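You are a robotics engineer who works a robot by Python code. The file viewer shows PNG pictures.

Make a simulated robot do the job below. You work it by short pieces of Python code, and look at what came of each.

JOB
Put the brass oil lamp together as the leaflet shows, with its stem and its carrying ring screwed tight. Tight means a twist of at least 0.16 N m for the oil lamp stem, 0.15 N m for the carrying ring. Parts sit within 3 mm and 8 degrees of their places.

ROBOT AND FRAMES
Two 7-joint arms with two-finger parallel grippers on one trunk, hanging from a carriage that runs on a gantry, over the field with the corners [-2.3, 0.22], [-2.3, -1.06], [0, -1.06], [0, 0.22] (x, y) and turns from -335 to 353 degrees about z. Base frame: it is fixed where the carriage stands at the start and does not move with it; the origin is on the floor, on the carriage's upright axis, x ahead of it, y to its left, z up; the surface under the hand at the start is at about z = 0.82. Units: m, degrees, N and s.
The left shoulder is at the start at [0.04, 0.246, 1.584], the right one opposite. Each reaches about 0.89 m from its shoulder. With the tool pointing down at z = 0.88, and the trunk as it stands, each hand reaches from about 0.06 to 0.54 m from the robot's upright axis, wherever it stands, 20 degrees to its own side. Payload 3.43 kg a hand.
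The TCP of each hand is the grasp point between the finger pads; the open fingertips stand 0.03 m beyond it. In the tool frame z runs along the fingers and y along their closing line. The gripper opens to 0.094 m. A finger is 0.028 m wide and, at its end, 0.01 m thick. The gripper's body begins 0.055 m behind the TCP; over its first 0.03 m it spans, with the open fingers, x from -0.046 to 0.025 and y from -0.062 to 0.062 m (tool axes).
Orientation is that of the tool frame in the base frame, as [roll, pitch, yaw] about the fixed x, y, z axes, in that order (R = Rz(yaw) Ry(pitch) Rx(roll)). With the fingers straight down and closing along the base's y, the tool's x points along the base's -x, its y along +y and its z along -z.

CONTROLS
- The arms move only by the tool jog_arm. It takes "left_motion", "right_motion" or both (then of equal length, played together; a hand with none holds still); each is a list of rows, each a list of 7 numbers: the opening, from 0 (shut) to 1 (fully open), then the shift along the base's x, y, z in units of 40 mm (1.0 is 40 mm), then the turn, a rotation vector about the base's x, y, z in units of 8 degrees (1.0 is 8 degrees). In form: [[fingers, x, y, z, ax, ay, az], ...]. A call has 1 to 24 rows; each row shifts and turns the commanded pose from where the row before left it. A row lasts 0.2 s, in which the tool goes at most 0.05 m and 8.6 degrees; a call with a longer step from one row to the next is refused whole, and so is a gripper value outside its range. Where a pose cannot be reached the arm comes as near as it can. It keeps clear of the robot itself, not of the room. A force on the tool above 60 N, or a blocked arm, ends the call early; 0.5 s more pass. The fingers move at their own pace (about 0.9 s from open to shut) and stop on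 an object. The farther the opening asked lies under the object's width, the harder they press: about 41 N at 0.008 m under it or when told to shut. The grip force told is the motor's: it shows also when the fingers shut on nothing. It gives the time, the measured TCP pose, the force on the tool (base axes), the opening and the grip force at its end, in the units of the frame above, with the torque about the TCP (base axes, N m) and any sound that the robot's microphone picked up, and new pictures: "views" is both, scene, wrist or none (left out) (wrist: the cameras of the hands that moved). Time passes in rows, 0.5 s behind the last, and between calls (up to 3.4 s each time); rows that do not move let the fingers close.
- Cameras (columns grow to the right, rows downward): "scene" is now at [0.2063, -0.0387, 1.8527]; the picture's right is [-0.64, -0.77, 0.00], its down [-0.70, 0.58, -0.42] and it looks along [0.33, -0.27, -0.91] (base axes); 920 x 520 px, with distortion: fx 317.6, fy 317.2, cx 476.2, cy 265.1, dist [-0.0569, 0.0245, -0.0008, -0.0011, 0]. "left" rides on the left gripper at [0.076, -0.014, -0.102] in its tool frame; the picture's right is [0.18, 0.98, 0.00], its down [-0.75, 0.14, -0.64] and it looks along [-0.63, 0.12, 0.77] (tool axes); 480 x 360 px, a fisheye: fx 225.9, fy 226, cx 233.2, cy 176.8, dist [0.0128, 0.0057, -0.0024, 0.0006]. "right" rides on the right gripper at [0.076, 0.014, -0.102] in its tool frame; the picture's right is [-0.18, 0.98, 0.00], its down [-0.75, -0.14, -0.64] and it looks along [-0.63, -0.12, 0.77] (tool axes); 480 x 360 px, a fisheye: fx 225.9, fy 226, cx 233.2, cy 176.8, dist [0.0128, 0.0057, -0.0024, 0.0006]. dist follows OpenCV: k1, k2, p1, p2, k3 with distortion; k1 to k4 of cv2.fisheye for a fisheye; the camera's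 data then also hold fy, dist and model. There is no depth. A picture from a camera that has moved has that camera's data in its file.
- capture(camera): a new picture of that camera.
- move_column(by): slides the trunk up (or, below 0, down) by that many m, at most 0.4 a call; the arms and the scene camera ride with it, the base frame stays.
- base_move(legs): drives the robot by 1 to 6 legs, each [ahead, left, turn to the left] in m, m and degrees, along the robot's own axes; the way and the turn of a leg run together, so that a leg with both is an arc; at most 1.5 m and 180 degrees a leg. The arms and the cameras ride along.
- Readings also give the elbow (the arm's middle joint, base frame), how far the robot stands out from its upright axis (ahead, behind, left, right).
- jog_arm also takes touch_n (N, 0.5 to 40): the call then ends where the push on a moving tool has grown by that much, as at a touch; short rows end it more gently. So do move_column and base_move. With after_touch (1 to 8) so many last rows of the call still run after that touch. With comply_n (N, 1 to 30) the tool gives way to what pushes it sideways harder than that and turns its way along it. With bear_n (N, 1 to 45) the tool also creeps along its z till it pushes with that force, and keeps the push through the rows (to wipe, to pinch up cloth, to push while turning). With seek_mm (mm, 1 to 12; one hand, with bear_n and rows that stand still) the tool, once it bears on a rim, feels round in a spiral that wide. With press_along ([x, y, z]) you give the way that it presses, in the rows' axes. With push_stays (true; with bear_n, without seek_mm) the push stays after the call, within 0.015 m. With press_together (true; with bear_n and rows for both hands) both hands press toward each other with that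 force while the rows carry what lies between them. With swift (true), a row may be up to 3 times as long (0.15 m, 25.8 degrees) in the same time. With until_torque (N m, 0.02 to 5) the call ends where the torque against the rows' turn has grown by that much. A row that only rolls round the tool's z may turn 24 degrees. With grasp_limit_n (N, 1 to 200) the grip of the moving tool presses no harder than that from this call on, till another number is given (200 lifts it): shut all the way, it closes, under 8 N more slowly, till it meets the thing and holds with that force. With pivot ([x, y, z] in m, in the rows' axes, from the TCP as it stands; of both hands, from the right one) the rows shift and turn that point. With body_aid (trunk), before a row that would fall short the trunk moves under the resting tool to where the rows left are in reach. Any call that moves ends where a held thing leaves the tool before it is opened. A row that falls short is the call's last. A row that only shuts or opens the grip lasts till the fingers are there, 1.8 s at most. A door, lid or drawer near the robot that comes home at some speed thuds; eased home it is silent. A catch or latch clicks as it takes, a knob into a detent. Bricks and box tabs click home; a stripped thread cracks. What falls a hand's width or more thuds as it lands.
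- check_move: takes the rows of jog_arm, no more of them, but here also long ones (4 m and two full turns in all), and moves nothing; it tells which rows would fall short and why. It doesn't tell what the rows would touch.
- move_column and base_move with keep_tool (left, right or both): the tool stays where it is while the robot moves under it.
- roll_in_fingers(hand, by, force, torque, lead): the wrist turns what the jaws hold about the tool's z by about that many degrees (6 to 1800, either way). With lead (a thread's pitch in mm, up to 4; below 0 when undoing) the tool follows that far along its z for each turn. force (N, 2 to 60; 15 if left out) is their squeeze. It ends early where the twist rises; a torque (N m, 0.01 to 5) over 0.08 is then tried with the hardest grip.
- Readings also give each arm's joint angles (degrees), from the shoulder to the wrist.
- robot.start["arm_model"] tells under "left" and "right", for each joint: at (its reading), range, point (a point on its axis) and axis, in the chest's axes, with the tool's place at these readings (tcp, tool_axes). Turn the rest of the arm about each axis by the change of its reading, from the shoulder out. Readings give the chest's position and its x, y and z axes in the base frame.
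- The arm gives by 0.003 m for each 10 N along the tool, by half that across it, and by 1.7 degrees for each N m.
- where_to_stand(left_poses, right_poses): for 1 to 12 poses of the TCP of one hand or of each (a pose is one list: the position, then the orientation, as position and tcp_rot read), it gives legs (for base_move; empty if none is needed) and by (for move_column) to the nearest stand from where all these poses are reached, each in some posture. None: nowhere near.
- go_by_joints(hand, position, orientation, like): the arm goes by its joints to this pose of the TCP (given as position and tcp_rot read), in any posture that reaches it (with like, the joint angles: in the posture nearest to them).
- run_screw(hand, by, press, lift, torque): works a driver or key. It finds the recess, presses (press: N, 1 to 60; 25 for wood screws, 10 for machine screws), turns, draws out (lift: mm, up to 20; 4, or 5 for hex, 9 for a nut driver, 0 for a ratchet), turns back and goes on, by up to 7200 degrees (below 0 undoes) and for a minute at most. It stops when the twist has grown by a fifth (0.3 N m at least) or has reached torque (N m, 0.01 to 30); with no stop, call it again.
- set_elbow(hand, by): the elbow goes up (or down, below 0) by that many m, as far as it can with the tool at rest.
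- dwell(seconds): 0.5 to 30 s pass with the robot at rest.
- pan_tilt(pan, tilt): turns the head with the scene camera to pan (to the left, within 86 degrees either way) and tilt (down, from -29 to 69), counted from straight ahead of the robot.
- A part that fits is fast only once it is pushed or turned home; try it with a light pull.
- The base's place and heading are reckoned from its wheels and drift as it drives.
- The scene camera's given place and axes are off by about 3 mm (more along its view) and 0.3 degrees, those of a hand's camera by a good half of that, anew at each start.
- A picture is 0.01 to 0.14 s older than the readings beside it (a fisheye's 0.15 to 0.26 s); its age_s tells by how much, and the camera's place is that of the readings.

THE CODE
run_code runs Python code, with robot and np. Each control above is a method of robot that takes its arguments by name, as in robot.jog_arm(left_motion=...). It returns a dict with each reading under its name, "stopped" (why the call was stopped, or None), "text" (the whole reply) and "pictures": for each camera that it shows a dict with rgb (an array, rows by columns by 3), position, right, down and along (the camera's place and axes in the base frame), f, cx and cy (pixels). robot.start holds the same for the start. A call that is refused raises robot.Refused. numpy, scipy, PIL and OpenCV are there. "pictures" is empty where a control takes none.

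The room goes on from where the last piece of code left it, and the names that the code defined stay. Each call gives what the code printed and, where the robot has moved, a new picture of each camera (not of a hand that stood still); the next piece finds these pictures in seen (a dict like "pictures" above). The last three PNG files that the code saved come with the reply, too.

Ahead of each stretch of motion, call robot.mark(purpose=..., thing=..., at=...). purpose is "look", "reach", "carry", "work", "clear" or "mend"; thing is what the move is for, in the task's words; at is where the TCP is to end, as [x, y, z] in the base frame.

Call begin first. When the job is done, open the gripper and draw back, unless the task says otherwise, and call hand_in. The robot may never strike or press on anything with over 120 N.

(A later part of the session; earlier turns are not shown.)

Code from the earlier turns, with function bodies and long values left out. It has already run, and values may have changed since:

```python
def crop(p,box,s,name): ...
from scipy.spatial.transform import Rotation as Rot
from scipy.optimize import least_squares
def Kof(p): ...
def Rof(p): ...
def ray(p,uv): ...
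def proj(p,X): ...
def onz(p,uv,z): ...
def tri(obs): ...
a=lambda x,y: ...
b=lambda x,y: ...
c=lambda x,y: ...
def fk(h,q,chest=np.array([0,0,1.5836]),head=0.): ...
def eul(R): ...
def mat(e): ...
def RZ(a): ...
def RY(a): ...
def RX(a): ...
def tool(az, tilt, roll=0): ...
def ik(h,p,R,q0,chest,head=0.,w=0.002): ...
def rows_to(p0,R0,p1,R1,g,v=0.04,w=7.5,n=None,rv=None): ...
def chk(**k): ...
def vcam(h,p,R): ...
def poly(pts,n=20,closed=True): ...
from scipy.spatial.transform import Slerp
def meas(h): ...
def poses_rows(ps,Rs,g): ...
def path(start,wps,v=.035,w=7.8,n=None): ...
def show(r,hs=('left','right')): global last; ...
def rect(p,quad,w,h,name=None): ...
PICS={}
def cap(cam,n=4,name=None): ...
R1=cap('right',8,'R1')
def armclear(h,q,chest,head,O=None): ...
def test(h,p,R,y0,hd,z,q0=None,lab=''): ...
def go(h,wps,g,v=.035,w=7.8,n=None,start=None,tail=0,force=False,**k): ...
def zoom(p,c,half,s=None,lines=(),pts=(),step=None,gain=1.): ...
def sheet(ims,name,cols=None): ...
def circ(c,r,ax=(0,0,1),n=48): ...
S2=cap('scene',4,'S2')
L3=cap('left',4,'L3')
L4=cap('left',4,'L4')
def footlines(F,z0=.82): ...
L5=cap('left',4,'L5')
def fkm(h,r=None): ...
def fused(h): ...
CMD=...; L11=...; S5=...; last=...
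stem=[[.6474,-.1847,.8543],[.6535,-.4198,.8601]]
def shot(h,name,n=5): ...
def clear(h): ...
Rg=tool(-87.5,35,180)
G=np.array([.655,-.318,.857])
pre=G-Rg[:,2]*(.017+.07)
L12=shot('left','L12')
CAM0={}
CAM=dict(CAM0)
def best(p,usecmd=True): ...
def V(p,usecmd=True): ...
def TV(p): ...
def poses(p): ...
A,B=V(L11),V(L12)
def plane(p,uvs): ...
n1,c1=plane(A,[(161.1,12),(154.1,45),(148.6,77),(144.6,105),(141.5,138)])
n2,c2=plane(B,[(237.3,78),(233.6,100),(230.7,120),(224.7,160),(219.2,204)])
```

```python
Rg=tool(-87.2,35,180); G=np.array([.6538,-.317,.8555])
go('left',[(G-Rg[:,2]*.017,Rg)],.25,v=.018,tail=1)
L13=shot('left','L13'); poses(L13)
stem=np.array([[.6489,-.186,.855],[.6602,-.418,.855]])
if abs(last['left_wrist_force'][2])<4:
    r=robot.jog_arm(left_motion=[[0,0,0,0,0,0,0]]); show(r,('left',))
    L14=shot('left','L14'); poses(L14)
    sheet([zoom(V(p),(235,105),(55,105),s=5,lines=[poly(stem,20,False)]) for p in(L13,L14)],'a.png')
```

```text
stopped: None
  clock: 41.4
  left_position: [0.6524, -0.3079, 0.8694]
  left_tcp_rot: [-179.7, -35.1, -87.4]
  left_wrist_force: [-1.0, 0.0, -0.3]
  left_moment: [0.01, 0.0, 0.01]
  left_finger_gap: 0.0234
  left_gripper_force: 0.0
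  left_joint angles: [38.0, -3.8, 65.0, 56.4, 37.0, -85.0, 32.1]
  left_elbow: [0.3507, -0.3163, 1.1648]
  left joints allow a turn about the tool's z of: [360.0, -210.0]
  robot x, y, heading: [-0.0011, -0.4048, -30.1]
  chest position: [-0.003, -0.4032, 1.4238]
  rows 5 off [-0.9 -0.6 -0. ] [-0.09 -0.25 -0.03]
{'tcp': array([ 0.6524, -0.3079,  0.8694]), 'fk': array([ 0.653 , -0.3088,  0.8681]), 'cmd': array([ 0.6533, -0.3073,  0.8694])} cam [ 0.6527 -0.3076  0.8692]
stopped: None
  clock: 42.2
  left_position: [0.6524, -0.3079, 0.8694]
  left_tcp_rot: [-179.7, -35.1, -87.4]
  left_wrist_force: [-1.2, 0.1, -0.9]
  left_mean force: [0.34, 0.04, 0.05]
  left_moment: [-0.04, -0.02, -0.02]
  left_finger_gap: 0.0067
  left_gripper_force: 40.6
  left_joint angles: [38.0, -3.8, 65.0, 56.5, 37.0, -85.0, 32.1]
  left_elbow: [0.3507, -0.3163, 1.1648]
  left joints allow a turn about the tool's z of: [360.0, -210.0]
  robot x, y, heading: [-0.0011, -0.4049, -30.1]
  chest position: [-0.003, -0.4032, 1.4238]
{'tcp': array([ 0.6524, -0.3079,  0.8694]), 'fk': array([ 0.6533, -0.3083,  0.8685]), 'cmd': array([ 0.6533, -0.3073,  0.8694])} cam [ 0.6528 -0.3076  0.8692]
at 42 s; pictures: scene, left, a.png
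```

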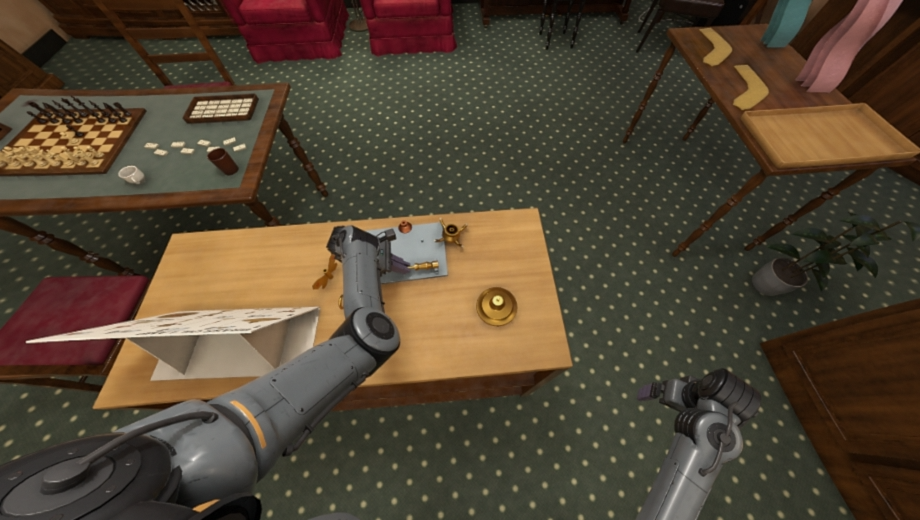

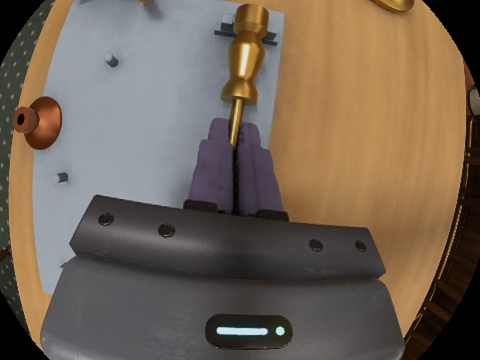

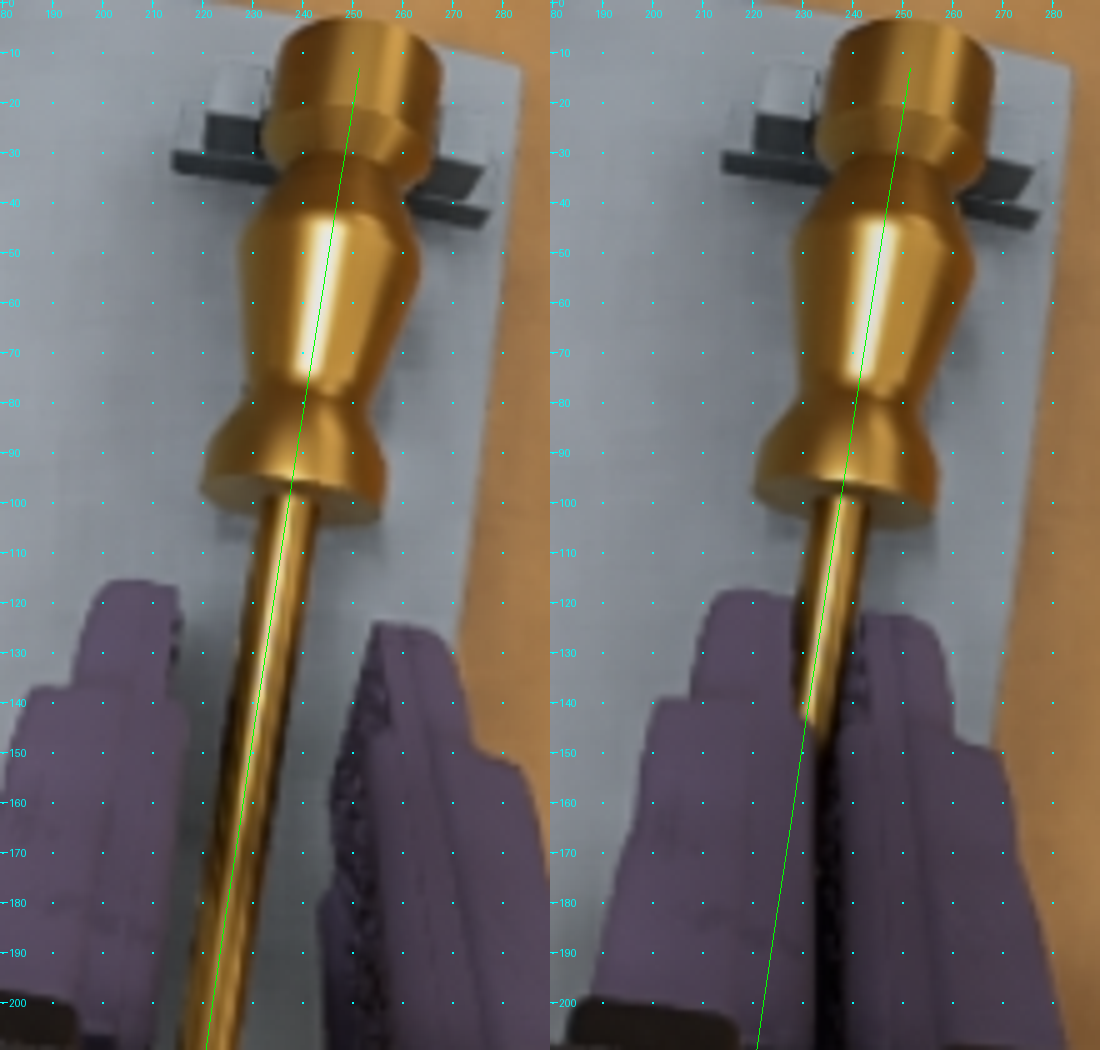

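```python
t,T=best(L14)
sb_t=T.T@(stem[1]-t); st_t=T.T@(stem[0]-t); print(sb_t,st_t)
ax=(st_t-sb_t)/np.linalg.norm(st_t-sb_t); print(ax,np.degrees(np.arctan2(-ax[0],-ax[2])))
def go2(wl,wr,gl,gr,n,**k):
    out={}
    for h,wp,g in(('left',wl,gl),('right',wr,gr)):
        out[h]=path(CMD[h],wp,n=n)
    a=dict(left_motion=poses_rows(*out['left'],gl),right_motion=poses_rows(*out['right'],gr))
    t=robot.check_move(**a)['text']
    if not t.startswith('every'): print(t); raise RuntimeError('not in reach')
    r=robot.jog_arm(**a,**k); show(r)
    for h in out:
        CMD[h]=[out[h][0][-1],out[h][1][-1]]
        print(h,'off',((meas(h)[0]-CMD[h][0])*1000).round(1))
        if r['stopped']: CMD[h]=fused(h)
    return r
LA=np.array([.5203,-.581])
Rp=tool(-35,55,0); sbc=sb_t*[1,0,1]
pp=np.array([*LA,.900])-Rp@sbc; print(pp)
wl=[(CMD['left'][0]+[0,0,.05],Rg),(np.array([.57,-.46,1.03]),Slerp([0,1],Rot.from_matrix([Rg,Rp]))(.6).as_matrix()),(pp+[0,0,.02],Rp),(pp,Rp)]
ps,Rs=path(CMD['left'],wl,n=22)
for p_,R_ in list(zip(ps,Rs))[::2]: print(p_,p_+R_@sb_t,p_+R_@st_t)
Rr=tool(55,30,0); pr=np.array([*(LA-.11*np.array([np.cos(np.radians(55)),np.sin(np.radians(55))])),.925])
wr=[(np.array([.33,-.80,.95]),tool(12,15,0)),(pr,Rr)]
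a=dict(left_motion=poses_rows(ps,Rs,0),right_motion=poses_rows(*path(CMD['right'],wr,n=22),.7))
chk(**a)
```

```text
[ 0.0823 -0.0018  0.075 ] [-0.1078 -0.0019 -0.0584]
[-0.8185 -0.0008 -0.5744] 54.93946978353452
[ 0.5086 -0.5728  1.0104]
[ 0.6533 -0.3073  0.8694] [ 0.6605 -0.4175  0.8552] [ 0.6493 -0.1855  0.8554]
[ 0.6531 -0.3077  0.9271] [ 0.6565 -0.4178  0.9107] [ 0.6543 -0.1856  0.9156]
[ 0.6471 -0.3187  0.9577] [ 0.6356 -0.4261  0.9307] [ 0.6698 -0.1982  0.9593]
[ 0.6347 -0.3414  0.9837] [ 0.611  -0.4428  0.9442] [ 0.6757 -0.2271  1.0012]
[ 0.6182 -0.3717  1.0044] [ 0.5857 -0.4641  0.9514] [ 0.6733 -0.268   1.0399]
[ 0.5997 -0.4055  1.0193] [ 0.5624 -0.4865  0.9527] [ 0.6638 -0.316   1.0735]
[ 0.5816 -0.4387  1.028 ] [ 0.5437 -0.5066  0.9483] [ 0.649  -0.3662  1.1004]
[ 0.5656 -0.4681  1.0301] [ 0.5315 -0.5221  0.9388] [ 0.6303 -0.4142  1.1192]
[ 0.5464 -0.5034  1.0302] [ 0.5202 -0.5436  0.9297] [ 0.6027 -0.4686  1.1335]
[ 0.5265 -0.54    1.0304] [ 0.5117 -0.5672  0.9234] [ 0.5692 -0.5235  1.1441]
[ 0.5121 -0.5664  1.0304] [ 0.5117 -0.5824  0.9202] [ 0.5369 -0.5664  1.1506]
[ 0.5086 -0.5728  1.0104] [ 0.5193 -0.5824  0.9   ] [ 0.519  -0.5825  1.1323]
every row is in reach
at 42 s; pictures: scene
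```

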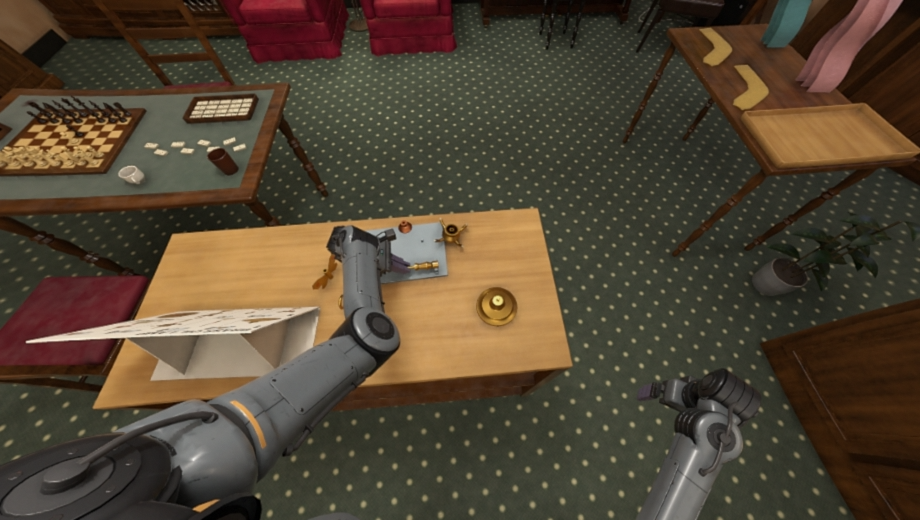

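```python
p1=np.array([.522,-.53,.905])-Rp@sbc
wl=[(CMD['left'][0]+[0,0,.05],Rg),(np.array([.57,-.43,1.015]),Slerp([0,1],Rot.from_matrix([Rg,Rp]))(.6).as_matrix()),(p1,Rp)]
robot.mark(purpose='carry',thing='oil lamp stem',at=(pp-[0,0,.02]).tolist())
go2(wl,wr,0,.7,21)
L15=shot('left','L15'); R15=shot('right','R15'); S7=cap('scene',4,'S7'); poses(L15); poses(R15)
def inhand(p,pts):
    t,T=best(p); return np.array(pts)@T.T+t
sl=inhand(L15,[sb_t,st_t])
def footlines(F,z0=.823): return [circ([*F,z0+z],r) for z,r in[(.004,.06),(.047,.0145),(.060,.003)]]
sheet([zoom(V(L15),(250,65),(80,65),s=8,lines=[poly(sl,20,False)]+footlines(LA))],'a.png')
sheet([zoom(V(R15),(240,140),(90,80),s=7,lines=[poly(sl,20,False)]+footlines(LA))],'b.png')
```

```text
right hand would fall short: row 11, 12, 13, 14, 15, 16, 17, 18, 19, 20, 21 (row 11: the arm would meet the robot's body; short by 0.008 m and 2.0 degrees; another posture of the arm reaches the last pose; with body_aid the robot looks for a place from which the rows are in reach)
Traceback (most recent call last):
  File "code27", line 5, in <module>
    go2(wl,wr,0,.7,21)
    ~~~^^^^^^^^^^^^^^^
  File "code26", line 11, in go2
    if not t.startswith('every'): print(t); raise RuntimeError('not in reach')
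                                            ^^^^^^^^^^^^^^^^^^^^^^^^^^^^^^^^^^
RuntimeError: not in reach
at 42 s; pictures: scene
```

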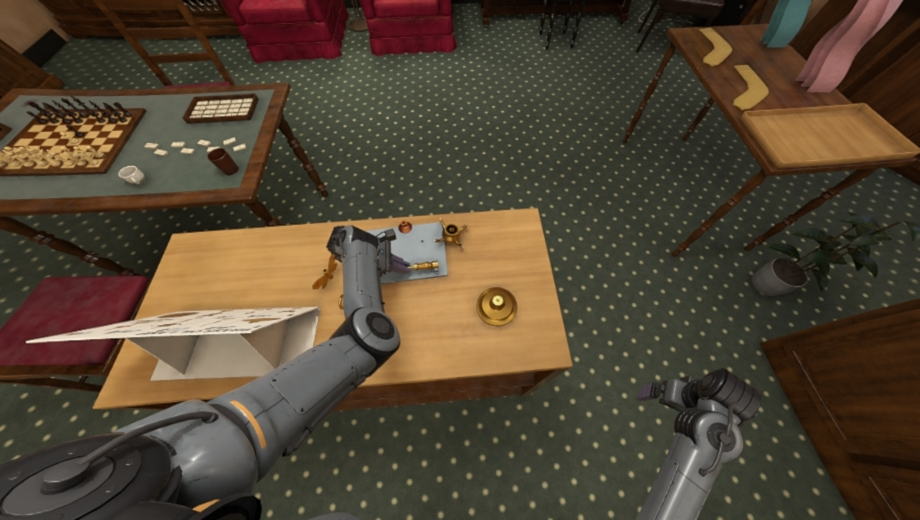

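```python
wr=[(np.array([.35,-.83,.93]),tool(-5,26,0)),(pr,Rr)]
go2(wl,wr,0,.7,21)
L15=shot('left','L15'); R15=shot('right','R15'); S7=cap('scene',4,'S7'); poses(L15); poses(R15)
def inhand(p,pts):
    t,T=best(p); return np.array(pts)@T.T+t
sl=inhand(L15,[sb_t,st_t])
def footlines(F,z0=.823): return [circ([*F,z0+z],r) for z,r in[(.004,.06),(.047,.0145),(.060,.003)]]
sheet([zoom(V(L15),(250,65),(80,65),s=8,lines=[poly(sl,20,False)]+footlines(LA))],'a.png')
sheet([zoom(V(R15),(240,140),(90,80),s=7,lines=[poly(sl,20,False)]+footlines(LA))],'b.png')
```

```text
stopped: None
  clock: 49.4
  left_position: [0.5104, -0.523, 1.0149]
  left_tcp_rot: [179.4, 55.0, 144.5]
  left_wrist_force: [0.9, 0.4, -2.1]
  left_moment: [0.05, 0.08, 0.02]
  left_finger_gap: 0.0048
  left_gripper_force: 42.4
  left_joint angles: [18.3, 41.6, -63.0, 112.5, 27.2, -54.5, 42.4]
  left_elbow: [0.3409, -0.0843, 1.1705]
  right_position: [0.4567, -0.6701, 0.9252]
  right_tcp_rot: [-180.0, 29.9, -125.2]
  right_wrist_force: [0.1, -0.4, -0.1]
  right_moment: [-0.04, 0.03, -0.01]
  right_finger_gap: 0.0661
  right_gripper_force: 0.0
  right_joint angles: [27.6, -7.6, -2.0, 56.9, -66.8, -64.0, -14.1]
  right_elbow: [0.0894, -0.6858, 1.141]
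  left joints allow a turn about the tool's z of: [300.0, -180.0]
  right joints allow a turn about the tool's z of: [30.0, -260.0]
  robot x, y, heading: [-0.0011, -0.4048, -30.1]
  chest position: [-0.0033, -0.4033, 1.4241]
left off [ 0.1 -1.2 -0.5]
right off [-0.5  1.   0.2]
{'tcp': array([ 0.5104, -0.523 ,  1.0149]), 'fk': array([ 0.5102, -0.5227,  1.0154]), 'cmd': array([ 0.5103, -0.5218,  1.0154])} cam [ 0.5102 -0.5223  1.0153]
{'tcp': array([ 0.4567, -0.6701,  0.9252]), 'fk': array([ 0.4582, -0.6704,  0.9253]), 'cmd': array([ 0.4572, -0.6711,  0.925 ])} cam [ 0.456  -0.6706  0.9266]
at 49 s; pictures: scene, right, left, a.png, b.png
```

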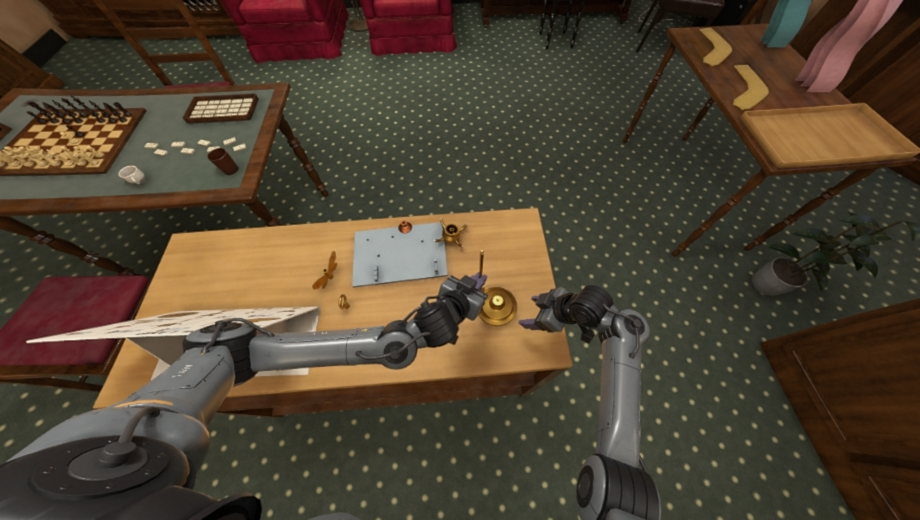

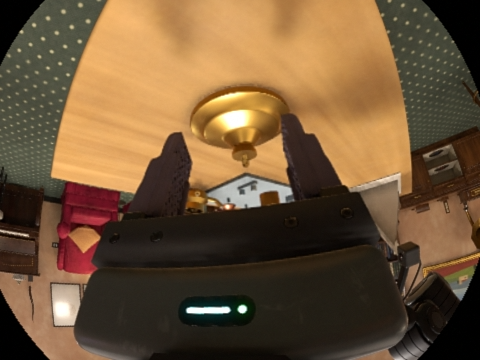

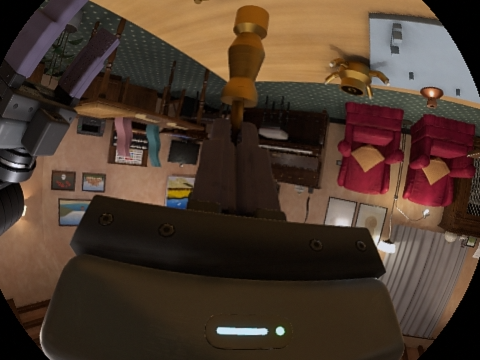

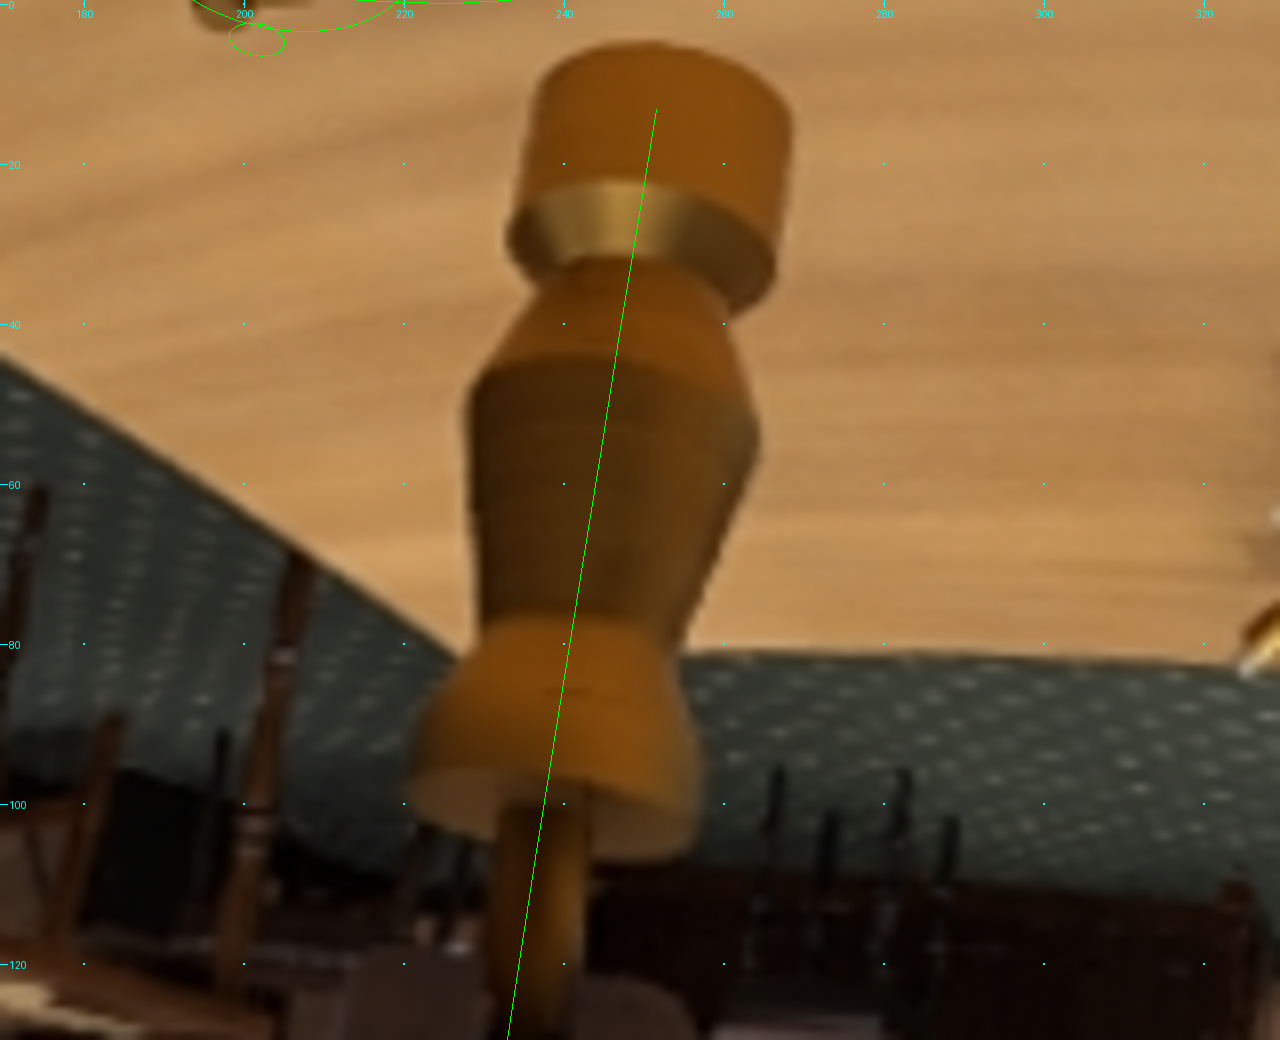

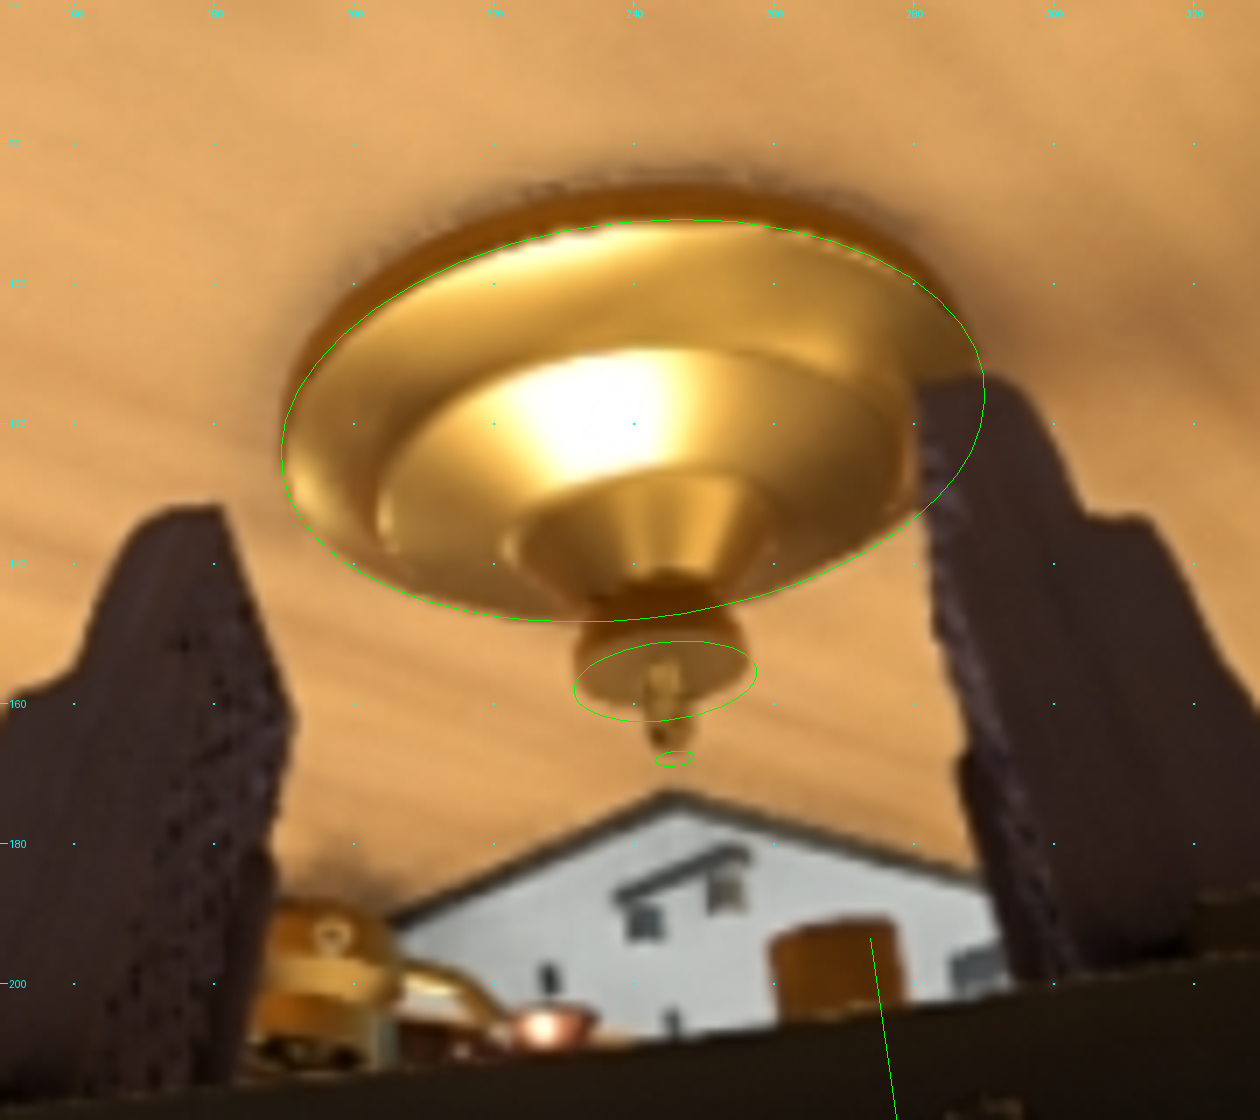

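```python
A,B=V(L15),V(R15)
stud,e=tri([(A,(197.0,1.2)),(B,(245.1,165.9))]);print('stud',stud,e)
bot,e=tri([(A,(252.0,14.2)),(B,(268.0,193.0))]);print('bot',bot,e,sl)
print(stud-bot, clear('left'))
print('tray corner',tri([(A,(369,13.5)),(B,(245.5,175.5))]), onz(V(L12),(271.7,14.9),.831),onz(V(L13),(283.5,13),.831))
print('stem tip scene',proj(S7,sl[1]))
sheet([zoom(S5,(60,345),40),zoom(S7,(60,345),40),zoom(S7,(485,280),40,lines=[poly(sl,20,False)]),zoom(A,(380,50),55)],'a.png',2)
```

```text
stud [ 0.5175 -0.5842  0.8812] [ 0.2  1.   0.6 -1. ]
bot [ 0.5269 -0.5344  0.9017] [ 0.   0.7  0.5 -1. ] [[ 0.5212 -0.5317  0.9049]
 [ 0.5204 -0.5325  1.1371]]
[-0.0094 -0.0498 -0.0205] 0.105
tray corner (array([ 0.6303, -0.4438,  0.8227]), array([-0.3,  1.4,  1.1, -2. ])) [ 0.632  -0.4469  0.831 ] [ 0.6322 -0.4465  0.831 ]
stem tip scene [483.3614 253.6776]
at 49 s; pictures: a.png
```

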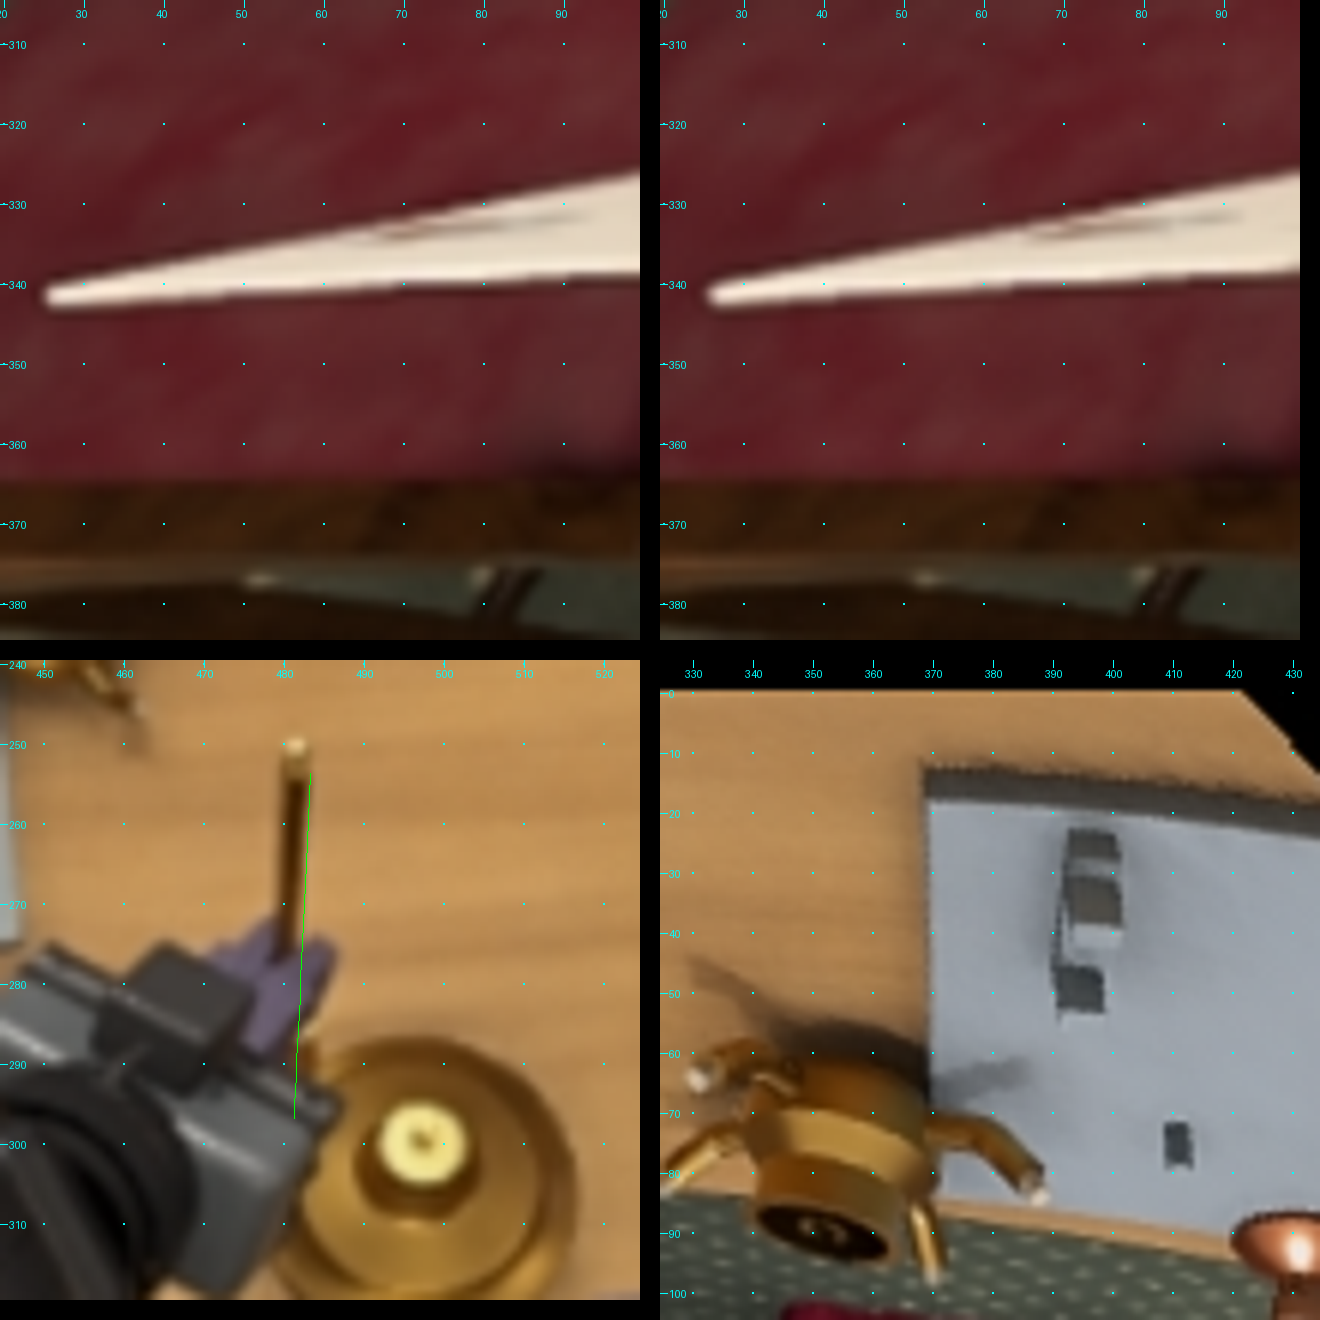

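```python
sheet([zoom(R1,(160,155),30,gain=1.8),zoom(R1,(310,130),30,gain=1.8),zoom(R15,(180,150),30,gain=1.8),zoom(R15,(290,130),30,gain=1.8)],'a.png',2)
```

```text
at 49 s; pictures: a.png
```

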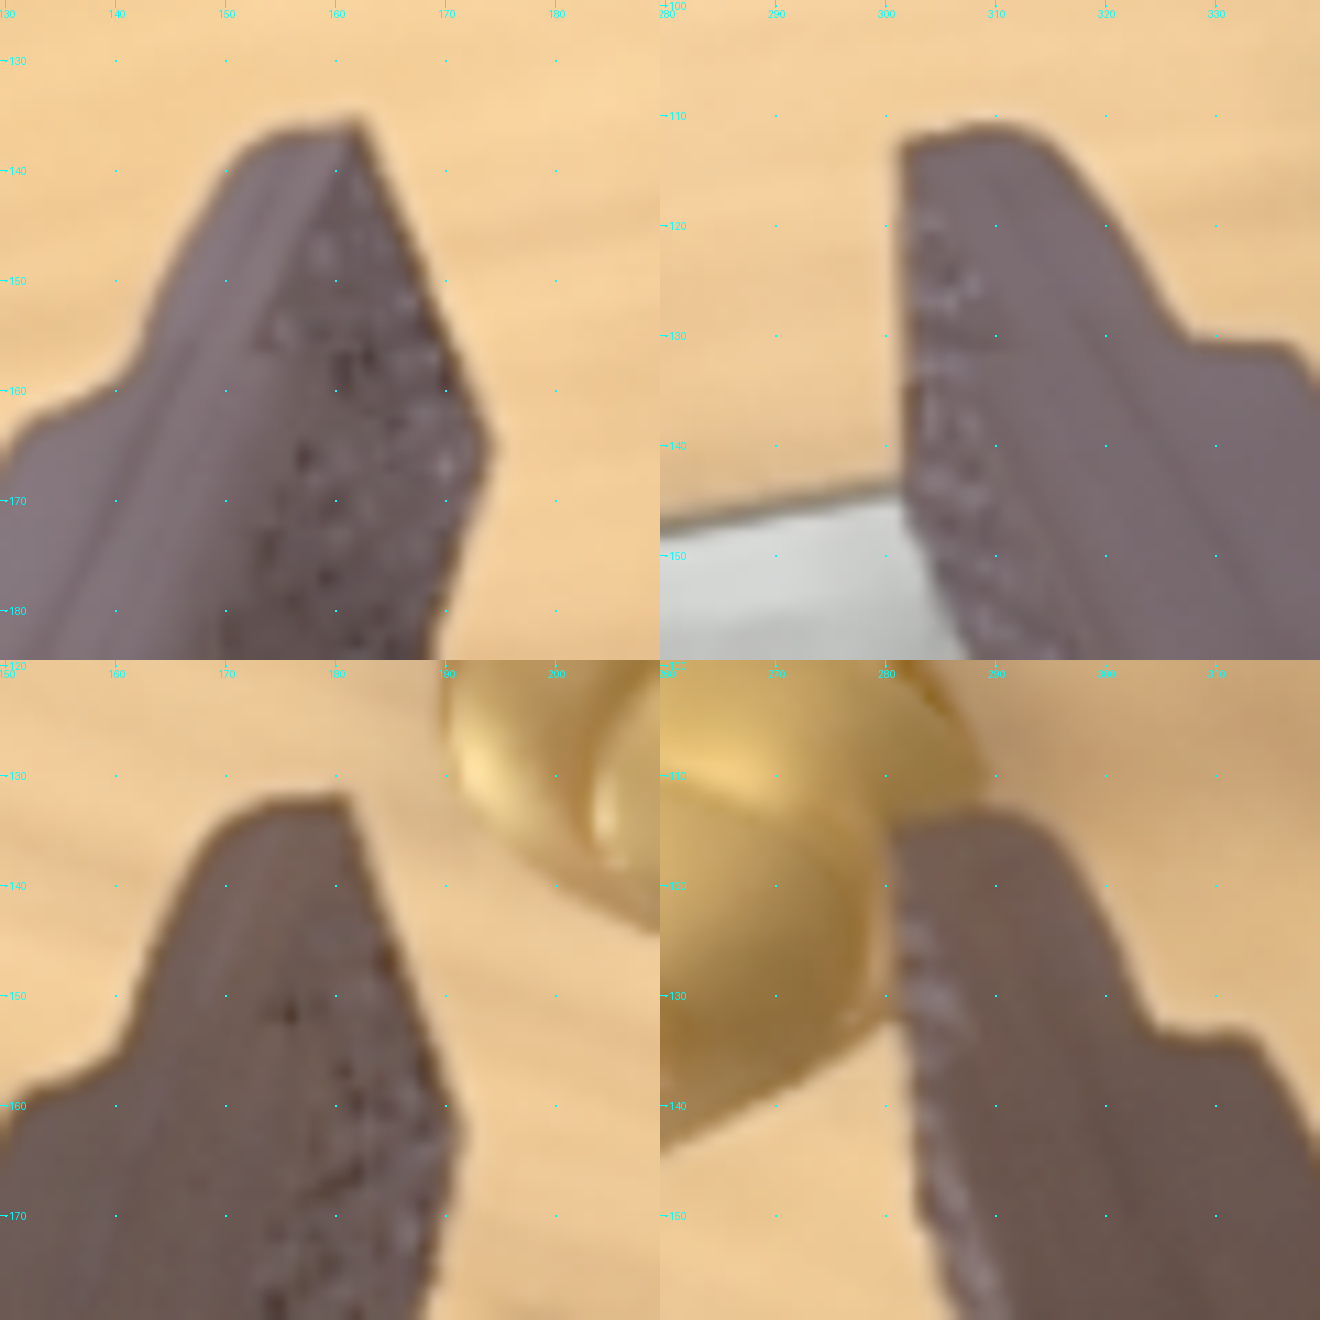

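```python
FO={'left':[(.014,-.0469,(160.2,109.4)),(.014,.0469,(305,134.2)),(.014,-.02585,(193.9,113.5)),(.014,.02585,(275,127.6)),(-.014,-.0469,(160,145)),(-.014,.0469,(292.3,166)),(-.014,.02585,(264.8,161.5))],
'right':[(.014,-.04705,(162.2,134.9)),(.014,.04705,(301.1,112.3)),(.014,-.03305,(181,131.5)),(.014,.03305,(280.2,114.3)),(-.014,-.04705,(174.5,165)),(-.014,.04705,(301.7,146)),(-.014,-.03305,(191.8,162)),(-.014,.03305,(283,149))]}
for h in FO:
    CAM[h]=CAM0[h]; tc=vcam(h,np.zeros(3),np.eye(3))
    r=least_squares(lambda d:np.concatenate([proj(tc,np.array([x,y,.03])-d)-uv for x,y,uv in FO[h]]),[0,0,0])
    print(h,r.x,r.fun.round(1)); CAM[h]=(CAM0[h][0]+r.x,CAM0[h][1])
A,B=V(L15),V(R15)
stud,e=tri([(A,(197.0,1.2)),(B,(245.1,165.9))]);print('stud',stud,e)
bot,e=tri([(A,(252.0,14.2)),(B,(268.0,193.0))]);print('bot',bot,e)
print(stud-bot)
dl=CAM['left'][0]-CAM0['left'][0]
print(inhand(L15,[sb_t+dl,st_t+dl]))
print('tray corner',tri([(A,(369,17.7)),(B,(245.5,175.5)),(V(L12),(271.7,14.9)),(V(L13),(283.5,13))]))
print('collar',tri([(V(L3),(202.1,13.0)),(V(L4),(235.0,109.0)),(V(L5),(233,147.8))]))
for n_,u1,u2 in[('pegB',(62.5,57.1),(97.5,133.5)),('pegC',(102.7,94.9),(151.9,187.1)),('lid',(37.5,26.5),(71.7,89)),('shoulder',(161.3,10.9),(237.7,75.1))]:
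    print(n_,tri([(V(L11),u1),(V(L12),u2)]))
```

```text
left [-0.0027  0.0016  0.0049] [ 0.5 -0.3  0.3 -1.  -0.1 -0.2  0.4 -0.6  0.2  1.6 -0.5  0.4 -0.8  0.3]
right [ 0.001   0.0005 -0.0007] [-0.  -0.5 -0.3 -1.2 -0.1 -1.1 -0.4 -0.6  0.7  1.1 -0.   0.9  0.8  1.2 -0.4  0.5]
stud [ 0.5194 -0.5834  0.8821] [-0.1 -0.8 -0.5  0.9]
bot [ 0.5281 -0.5341  0.9034] [-0.  -0.6 -0.4  0.9]
[-0.0087 -0.0493 -0.0213]
[[ 0.5266 -0.5336  0.9043]
 [ 0.5259 -0.5345  1.1366]]
tray corner (array([ 0.6313, -0.4454,  0.8282]), array([ 0.4, -1.1,  0.3,  0.9, -0.4, -0.2, -0. , -0.5]))
collar (array([0.7023, 0.0737, 0.8663]), array([-1.4, -1. ,  0.4,  0.2,  0.5, -0.3]))
pegB (array([ 0.7747, -0.2754,  0.8489]), array([-0., -0.,  0.,  0.]))
pegC (array([ 0.7122, -0.2348,  0.845 ]), array([-0.9, -1.1,  0.6,  0.8]))
lid (array([ 0.8103, -0.3136,  0.8594]), array([ 1. ,  0.4, -0.7, -0.5]))
shoulder (array([ 0.6549, -0.3494,  0.852 ]), array([-0.5, -0.7,  0.4,  0.6]))
at 49 s; pictures: none, as the robot has not moved
```

```python
c0=CMD['left'][0].copy()
go('left',[(c0+[-.007,-.041,-.008],Rp),(c0+[-.0084,-.0495,-.017],Rp)],0,v=.015,tail=1)
L16=shot('left','L16'); R16=shot('right','R16'); poses(L16)
sb_t2=best(L15)[1].T@(bot-best(L15)[0]); st_t2=st_t+dl+(sb_t2-sb_t-dl)
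sl=inhand(L16,[sb_t2,st_t2]); print(sl,stud,clear('left'))
sheet([zoom(V(R16),(246,172),33,lines=[poly(np.array([stud-[0,0,.02],stud+[0,0,.04]]),5,False)],gain=1.3),zoom(V(L16),(250,25),33,lines=[poly(np.array([stud-[0,0,.02],stud+[0,0,.04]]),5,False)],gain=1.3)],'a.png')
```

```text
stopped: None
  clock: 51.3
  left_position: [0.5018, -0.5727, 0.9974]
  left_tcp_rot: [179.9, 54.9, 145.0]
  left_wrist_force: [-0.3, 0.0, -2.0]
  left_moment: [0.0, 0.08, 0.0]
  left_finger_gap: 0.007
  left_gripper_force: 41.2
  left_joint angles: [21.1, 32.6, -66.0, 104.6, 31.1, -54.4, 38.6]
  left_elbow: [0.3378, -0.1328, 1.1494]
  left joints allow a turn about the tool's z of: [330.0, -160.0]
  robot x, y, heading: [-0.0011, -0.4049, -30.1]
  chest position: [-0.0032, -0.4033, 1.4241]
  rows 5 off [-0.1 -1.4 -1. ] [0.1  0.05 0.08]
{'tcp': array([ 0.5018, -0.5727,  0.9974]), 'fk': array([ 0.502 , -0.5721,  0.9976]), 'cmd': array([ 0.5019, -0.5713,  0.9984])} cam [ 0.5009 -0.5726  0.9975]
[[ 0.5193 -0.5841  0.8859]
 [ 0.5191 -0.5843  1.1181]] [ 0.5194 -0.5834  0.8821] 0.118
at 51 s; pictures: scene, left, a.png
```

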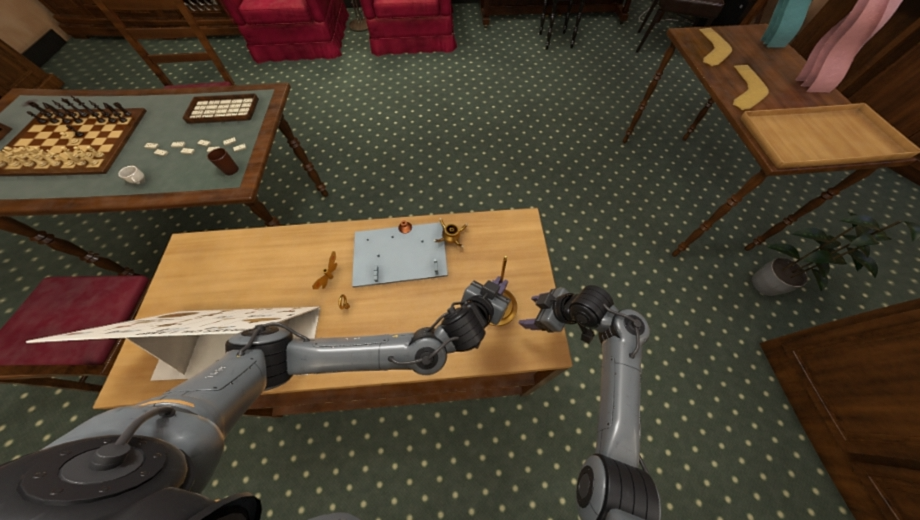

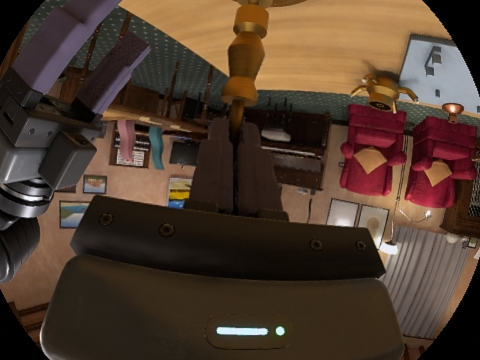

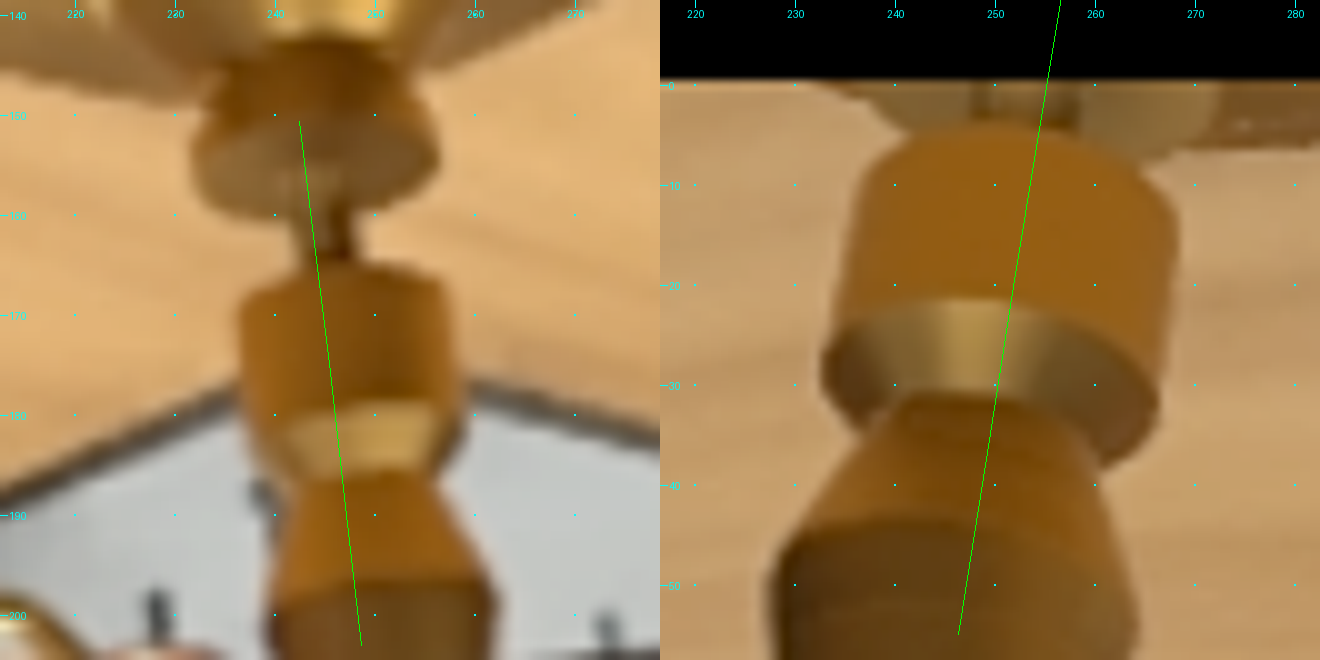

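```python
def nudge(h,ds,g,**k):
    rows=[[g,*(np.array(d,float)/40).tolist(),0,0,0] for d in ds]
    r=robot.jog_arm(**{h+'_motion':rows},**k); show(r,(h,))
    if r['stopped'] or 'bear_n' in k: CMD[h]=[fused(h)[0],CMD[h][1]]
    else: CMD[h]=[CMD[h][0]+np.sum(ds,0)/1000,CMD[h][1]]
    return r
nudge('left',[[.2,-1.2,-1]]+[[0,0,-1.2]]*12,0,touch_n=5)
L17=shot('left','L17'); R17=shot('right','R17'); poses(L17)
print(inhand(L17,[sb_t2,st_t2]))
axl=[poly(np.array([stud-[0,0,.02],stud+[0,0,.04]]),5,False)]
sheet([zoom(V(R17),(246,172),33,lines=axl,gain=1.3),zoom(V(L17),(250,25),33,lines=axl,gain=1.3)],'a.png')
```

```text
stopped: stopped in row 13 (left hand): the force on the tool changed by as much as was asked; the commanded pose now lies on the row's line, as far along as the tool got
  clock: 54.3
  left_position: [0.5035, -0.5726, 0.9856]
  left_tcp_rot: [-179.9, 54.6, 145.3]
  left_wrist_force: [1.9, 2.6, -3.5]
  left_moment: [-0.01, 0.02, 0.02]
  left_finger_gap: 0.007
  left_gripper_force: 41.5
  left_joint angles: [20.7, 31.8, -65.9, 102.8, 30.7, -53.2, 39.1]
  left_elbow: [0.3348, -0.133, 1.1499]
  left joints allow a turn about the tool's z of: [330.0, -160.0]
  robot x, y, heading: [-0.0011, -0.4049, -30.1]
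  chest position: [-0.0029, -0.403, 1.4241]
  stopped in row 13 (left hand): the force on the tool changed by as much as was asked; the commanded pose now lies on the row's line, as far along as the tool got
{'tcp': array([ 0.5035, -0.5726,  0.9856]), 'fk': array([ 0.5025, -0.5736,  0.9873]), 'cmd': array([ 0.503 , -0.5731,  0.9865])} cam [ 0.5025 -0.5729  0.9874]
[[ 0.52   -0.5849  0.8747]
 [ 0.5208 -0.5852  1.107 ]]
at 54 s; pictures: scene, left, a.png
```

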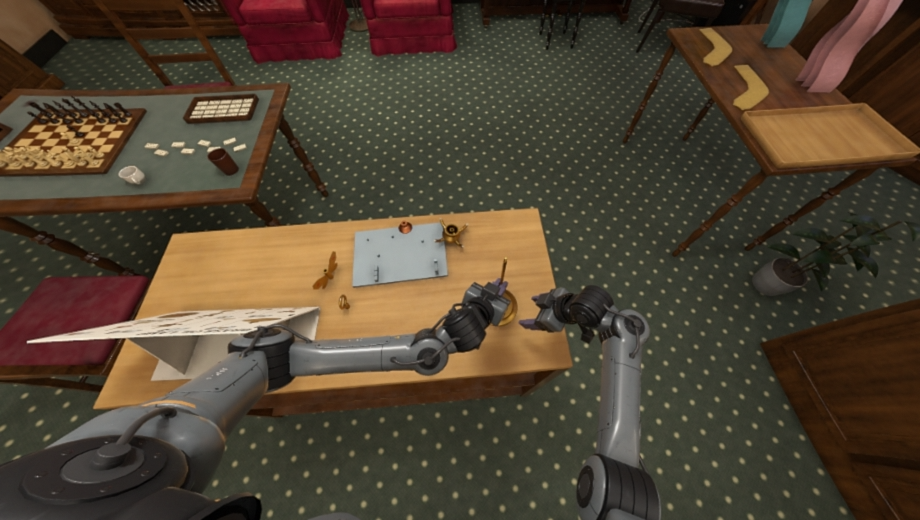

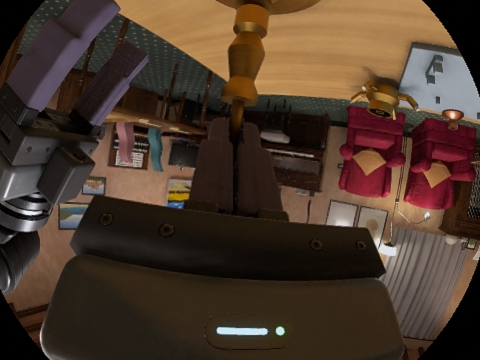

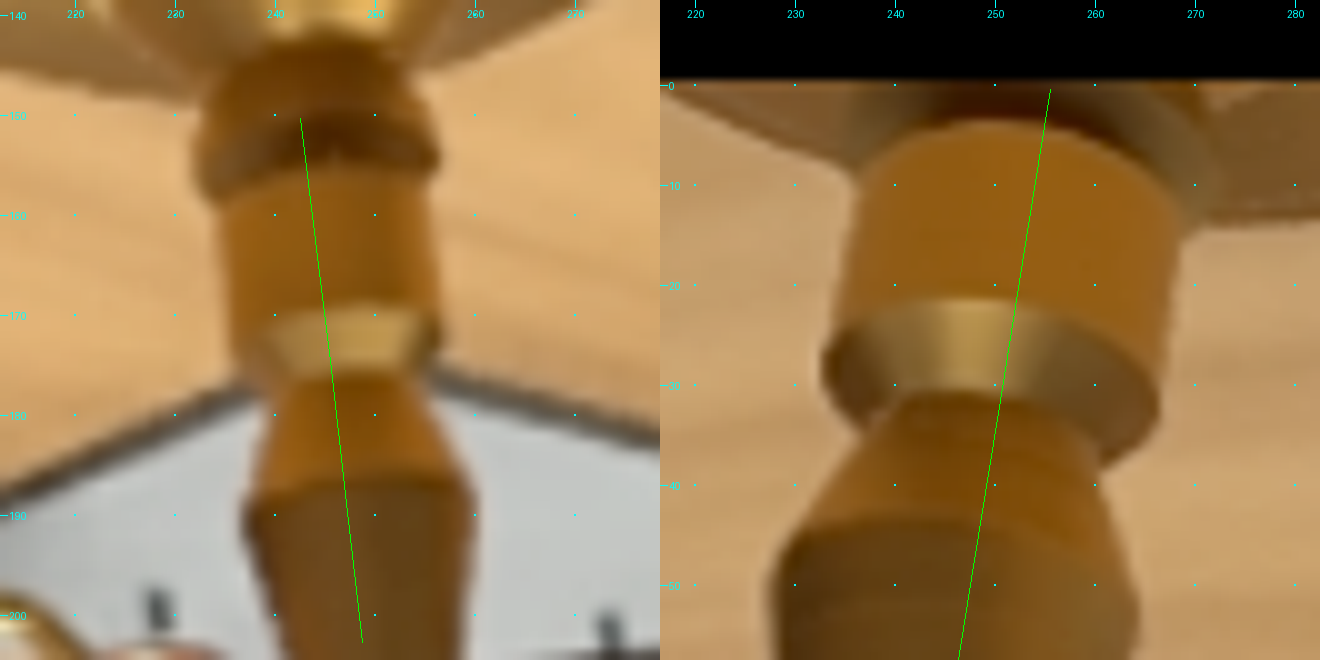

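```python
tip=np.array([.5205,-.585,1.107]); Rt=tool(145,0,0)
robot.mark(purpose='reach',thing='oil lamp stem',at=[.5205,-.585,1.098])
go('right',[(np.array([.465,-.68,1.08]),tool(100,12,0)),(np.array([.495,-.635,1.155]),tool(128,3,0)),(np.array([.5205,-.585,1.157]),Rt)],.3,v=.03)
R18=shot('right','R18'); L18=shot('left','L18'); S8=cap('scene',4,'S8'); poses(R18)
axl=[poly(np.array([stud,tip]),15,False)]
sheet([zoom(V(R18),(232,110),55,lines=axl,gain=1.3),zoom(S8,(505,265),55,lines=axl)],'a.png')
```

```text
stopped: None
  clock: 59.6
  right_position: [0.5212, -0.584, 1.1584]
  right_tcp_rot: [-179.9, 0.1, -35.2]
  right_wrist_force: [-0.4, 0.1, -0.6]
  right_moment: [-0.02, 0.0, 0.01]
  right_finger_gap: 0.0279
  right_gripper_force: 0.1
  right_joint angles: [103.2, -19.6, -121.3, 49.2, -69.6, 32.6, -13.6]
  right_elbow: [0.2414, -0.67, 1.4805]
  right joints allow a turn about the tool's z of: [190.0, -180.0]
  robot x, y, heading: [-0.0011, -0.4049, -30.1]
  chest position: [-0.0029, -0.4021, 1.4256]
  rows 13 off [0.7 1.  1.4] [ 0.14  0.02 -0.2 ]
{'tcp': array([ 0.5212, -0.584 ,  1.1584]), 'fk': array([ 0.522 , -0.5839,  1.1587]), 'cmd': array([ 0.5205, -0.585 ,  1.157 ])} cam [ 0.521  -0.5853  1.1608]
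at 60 s; pictures: scene, right, a.png
```

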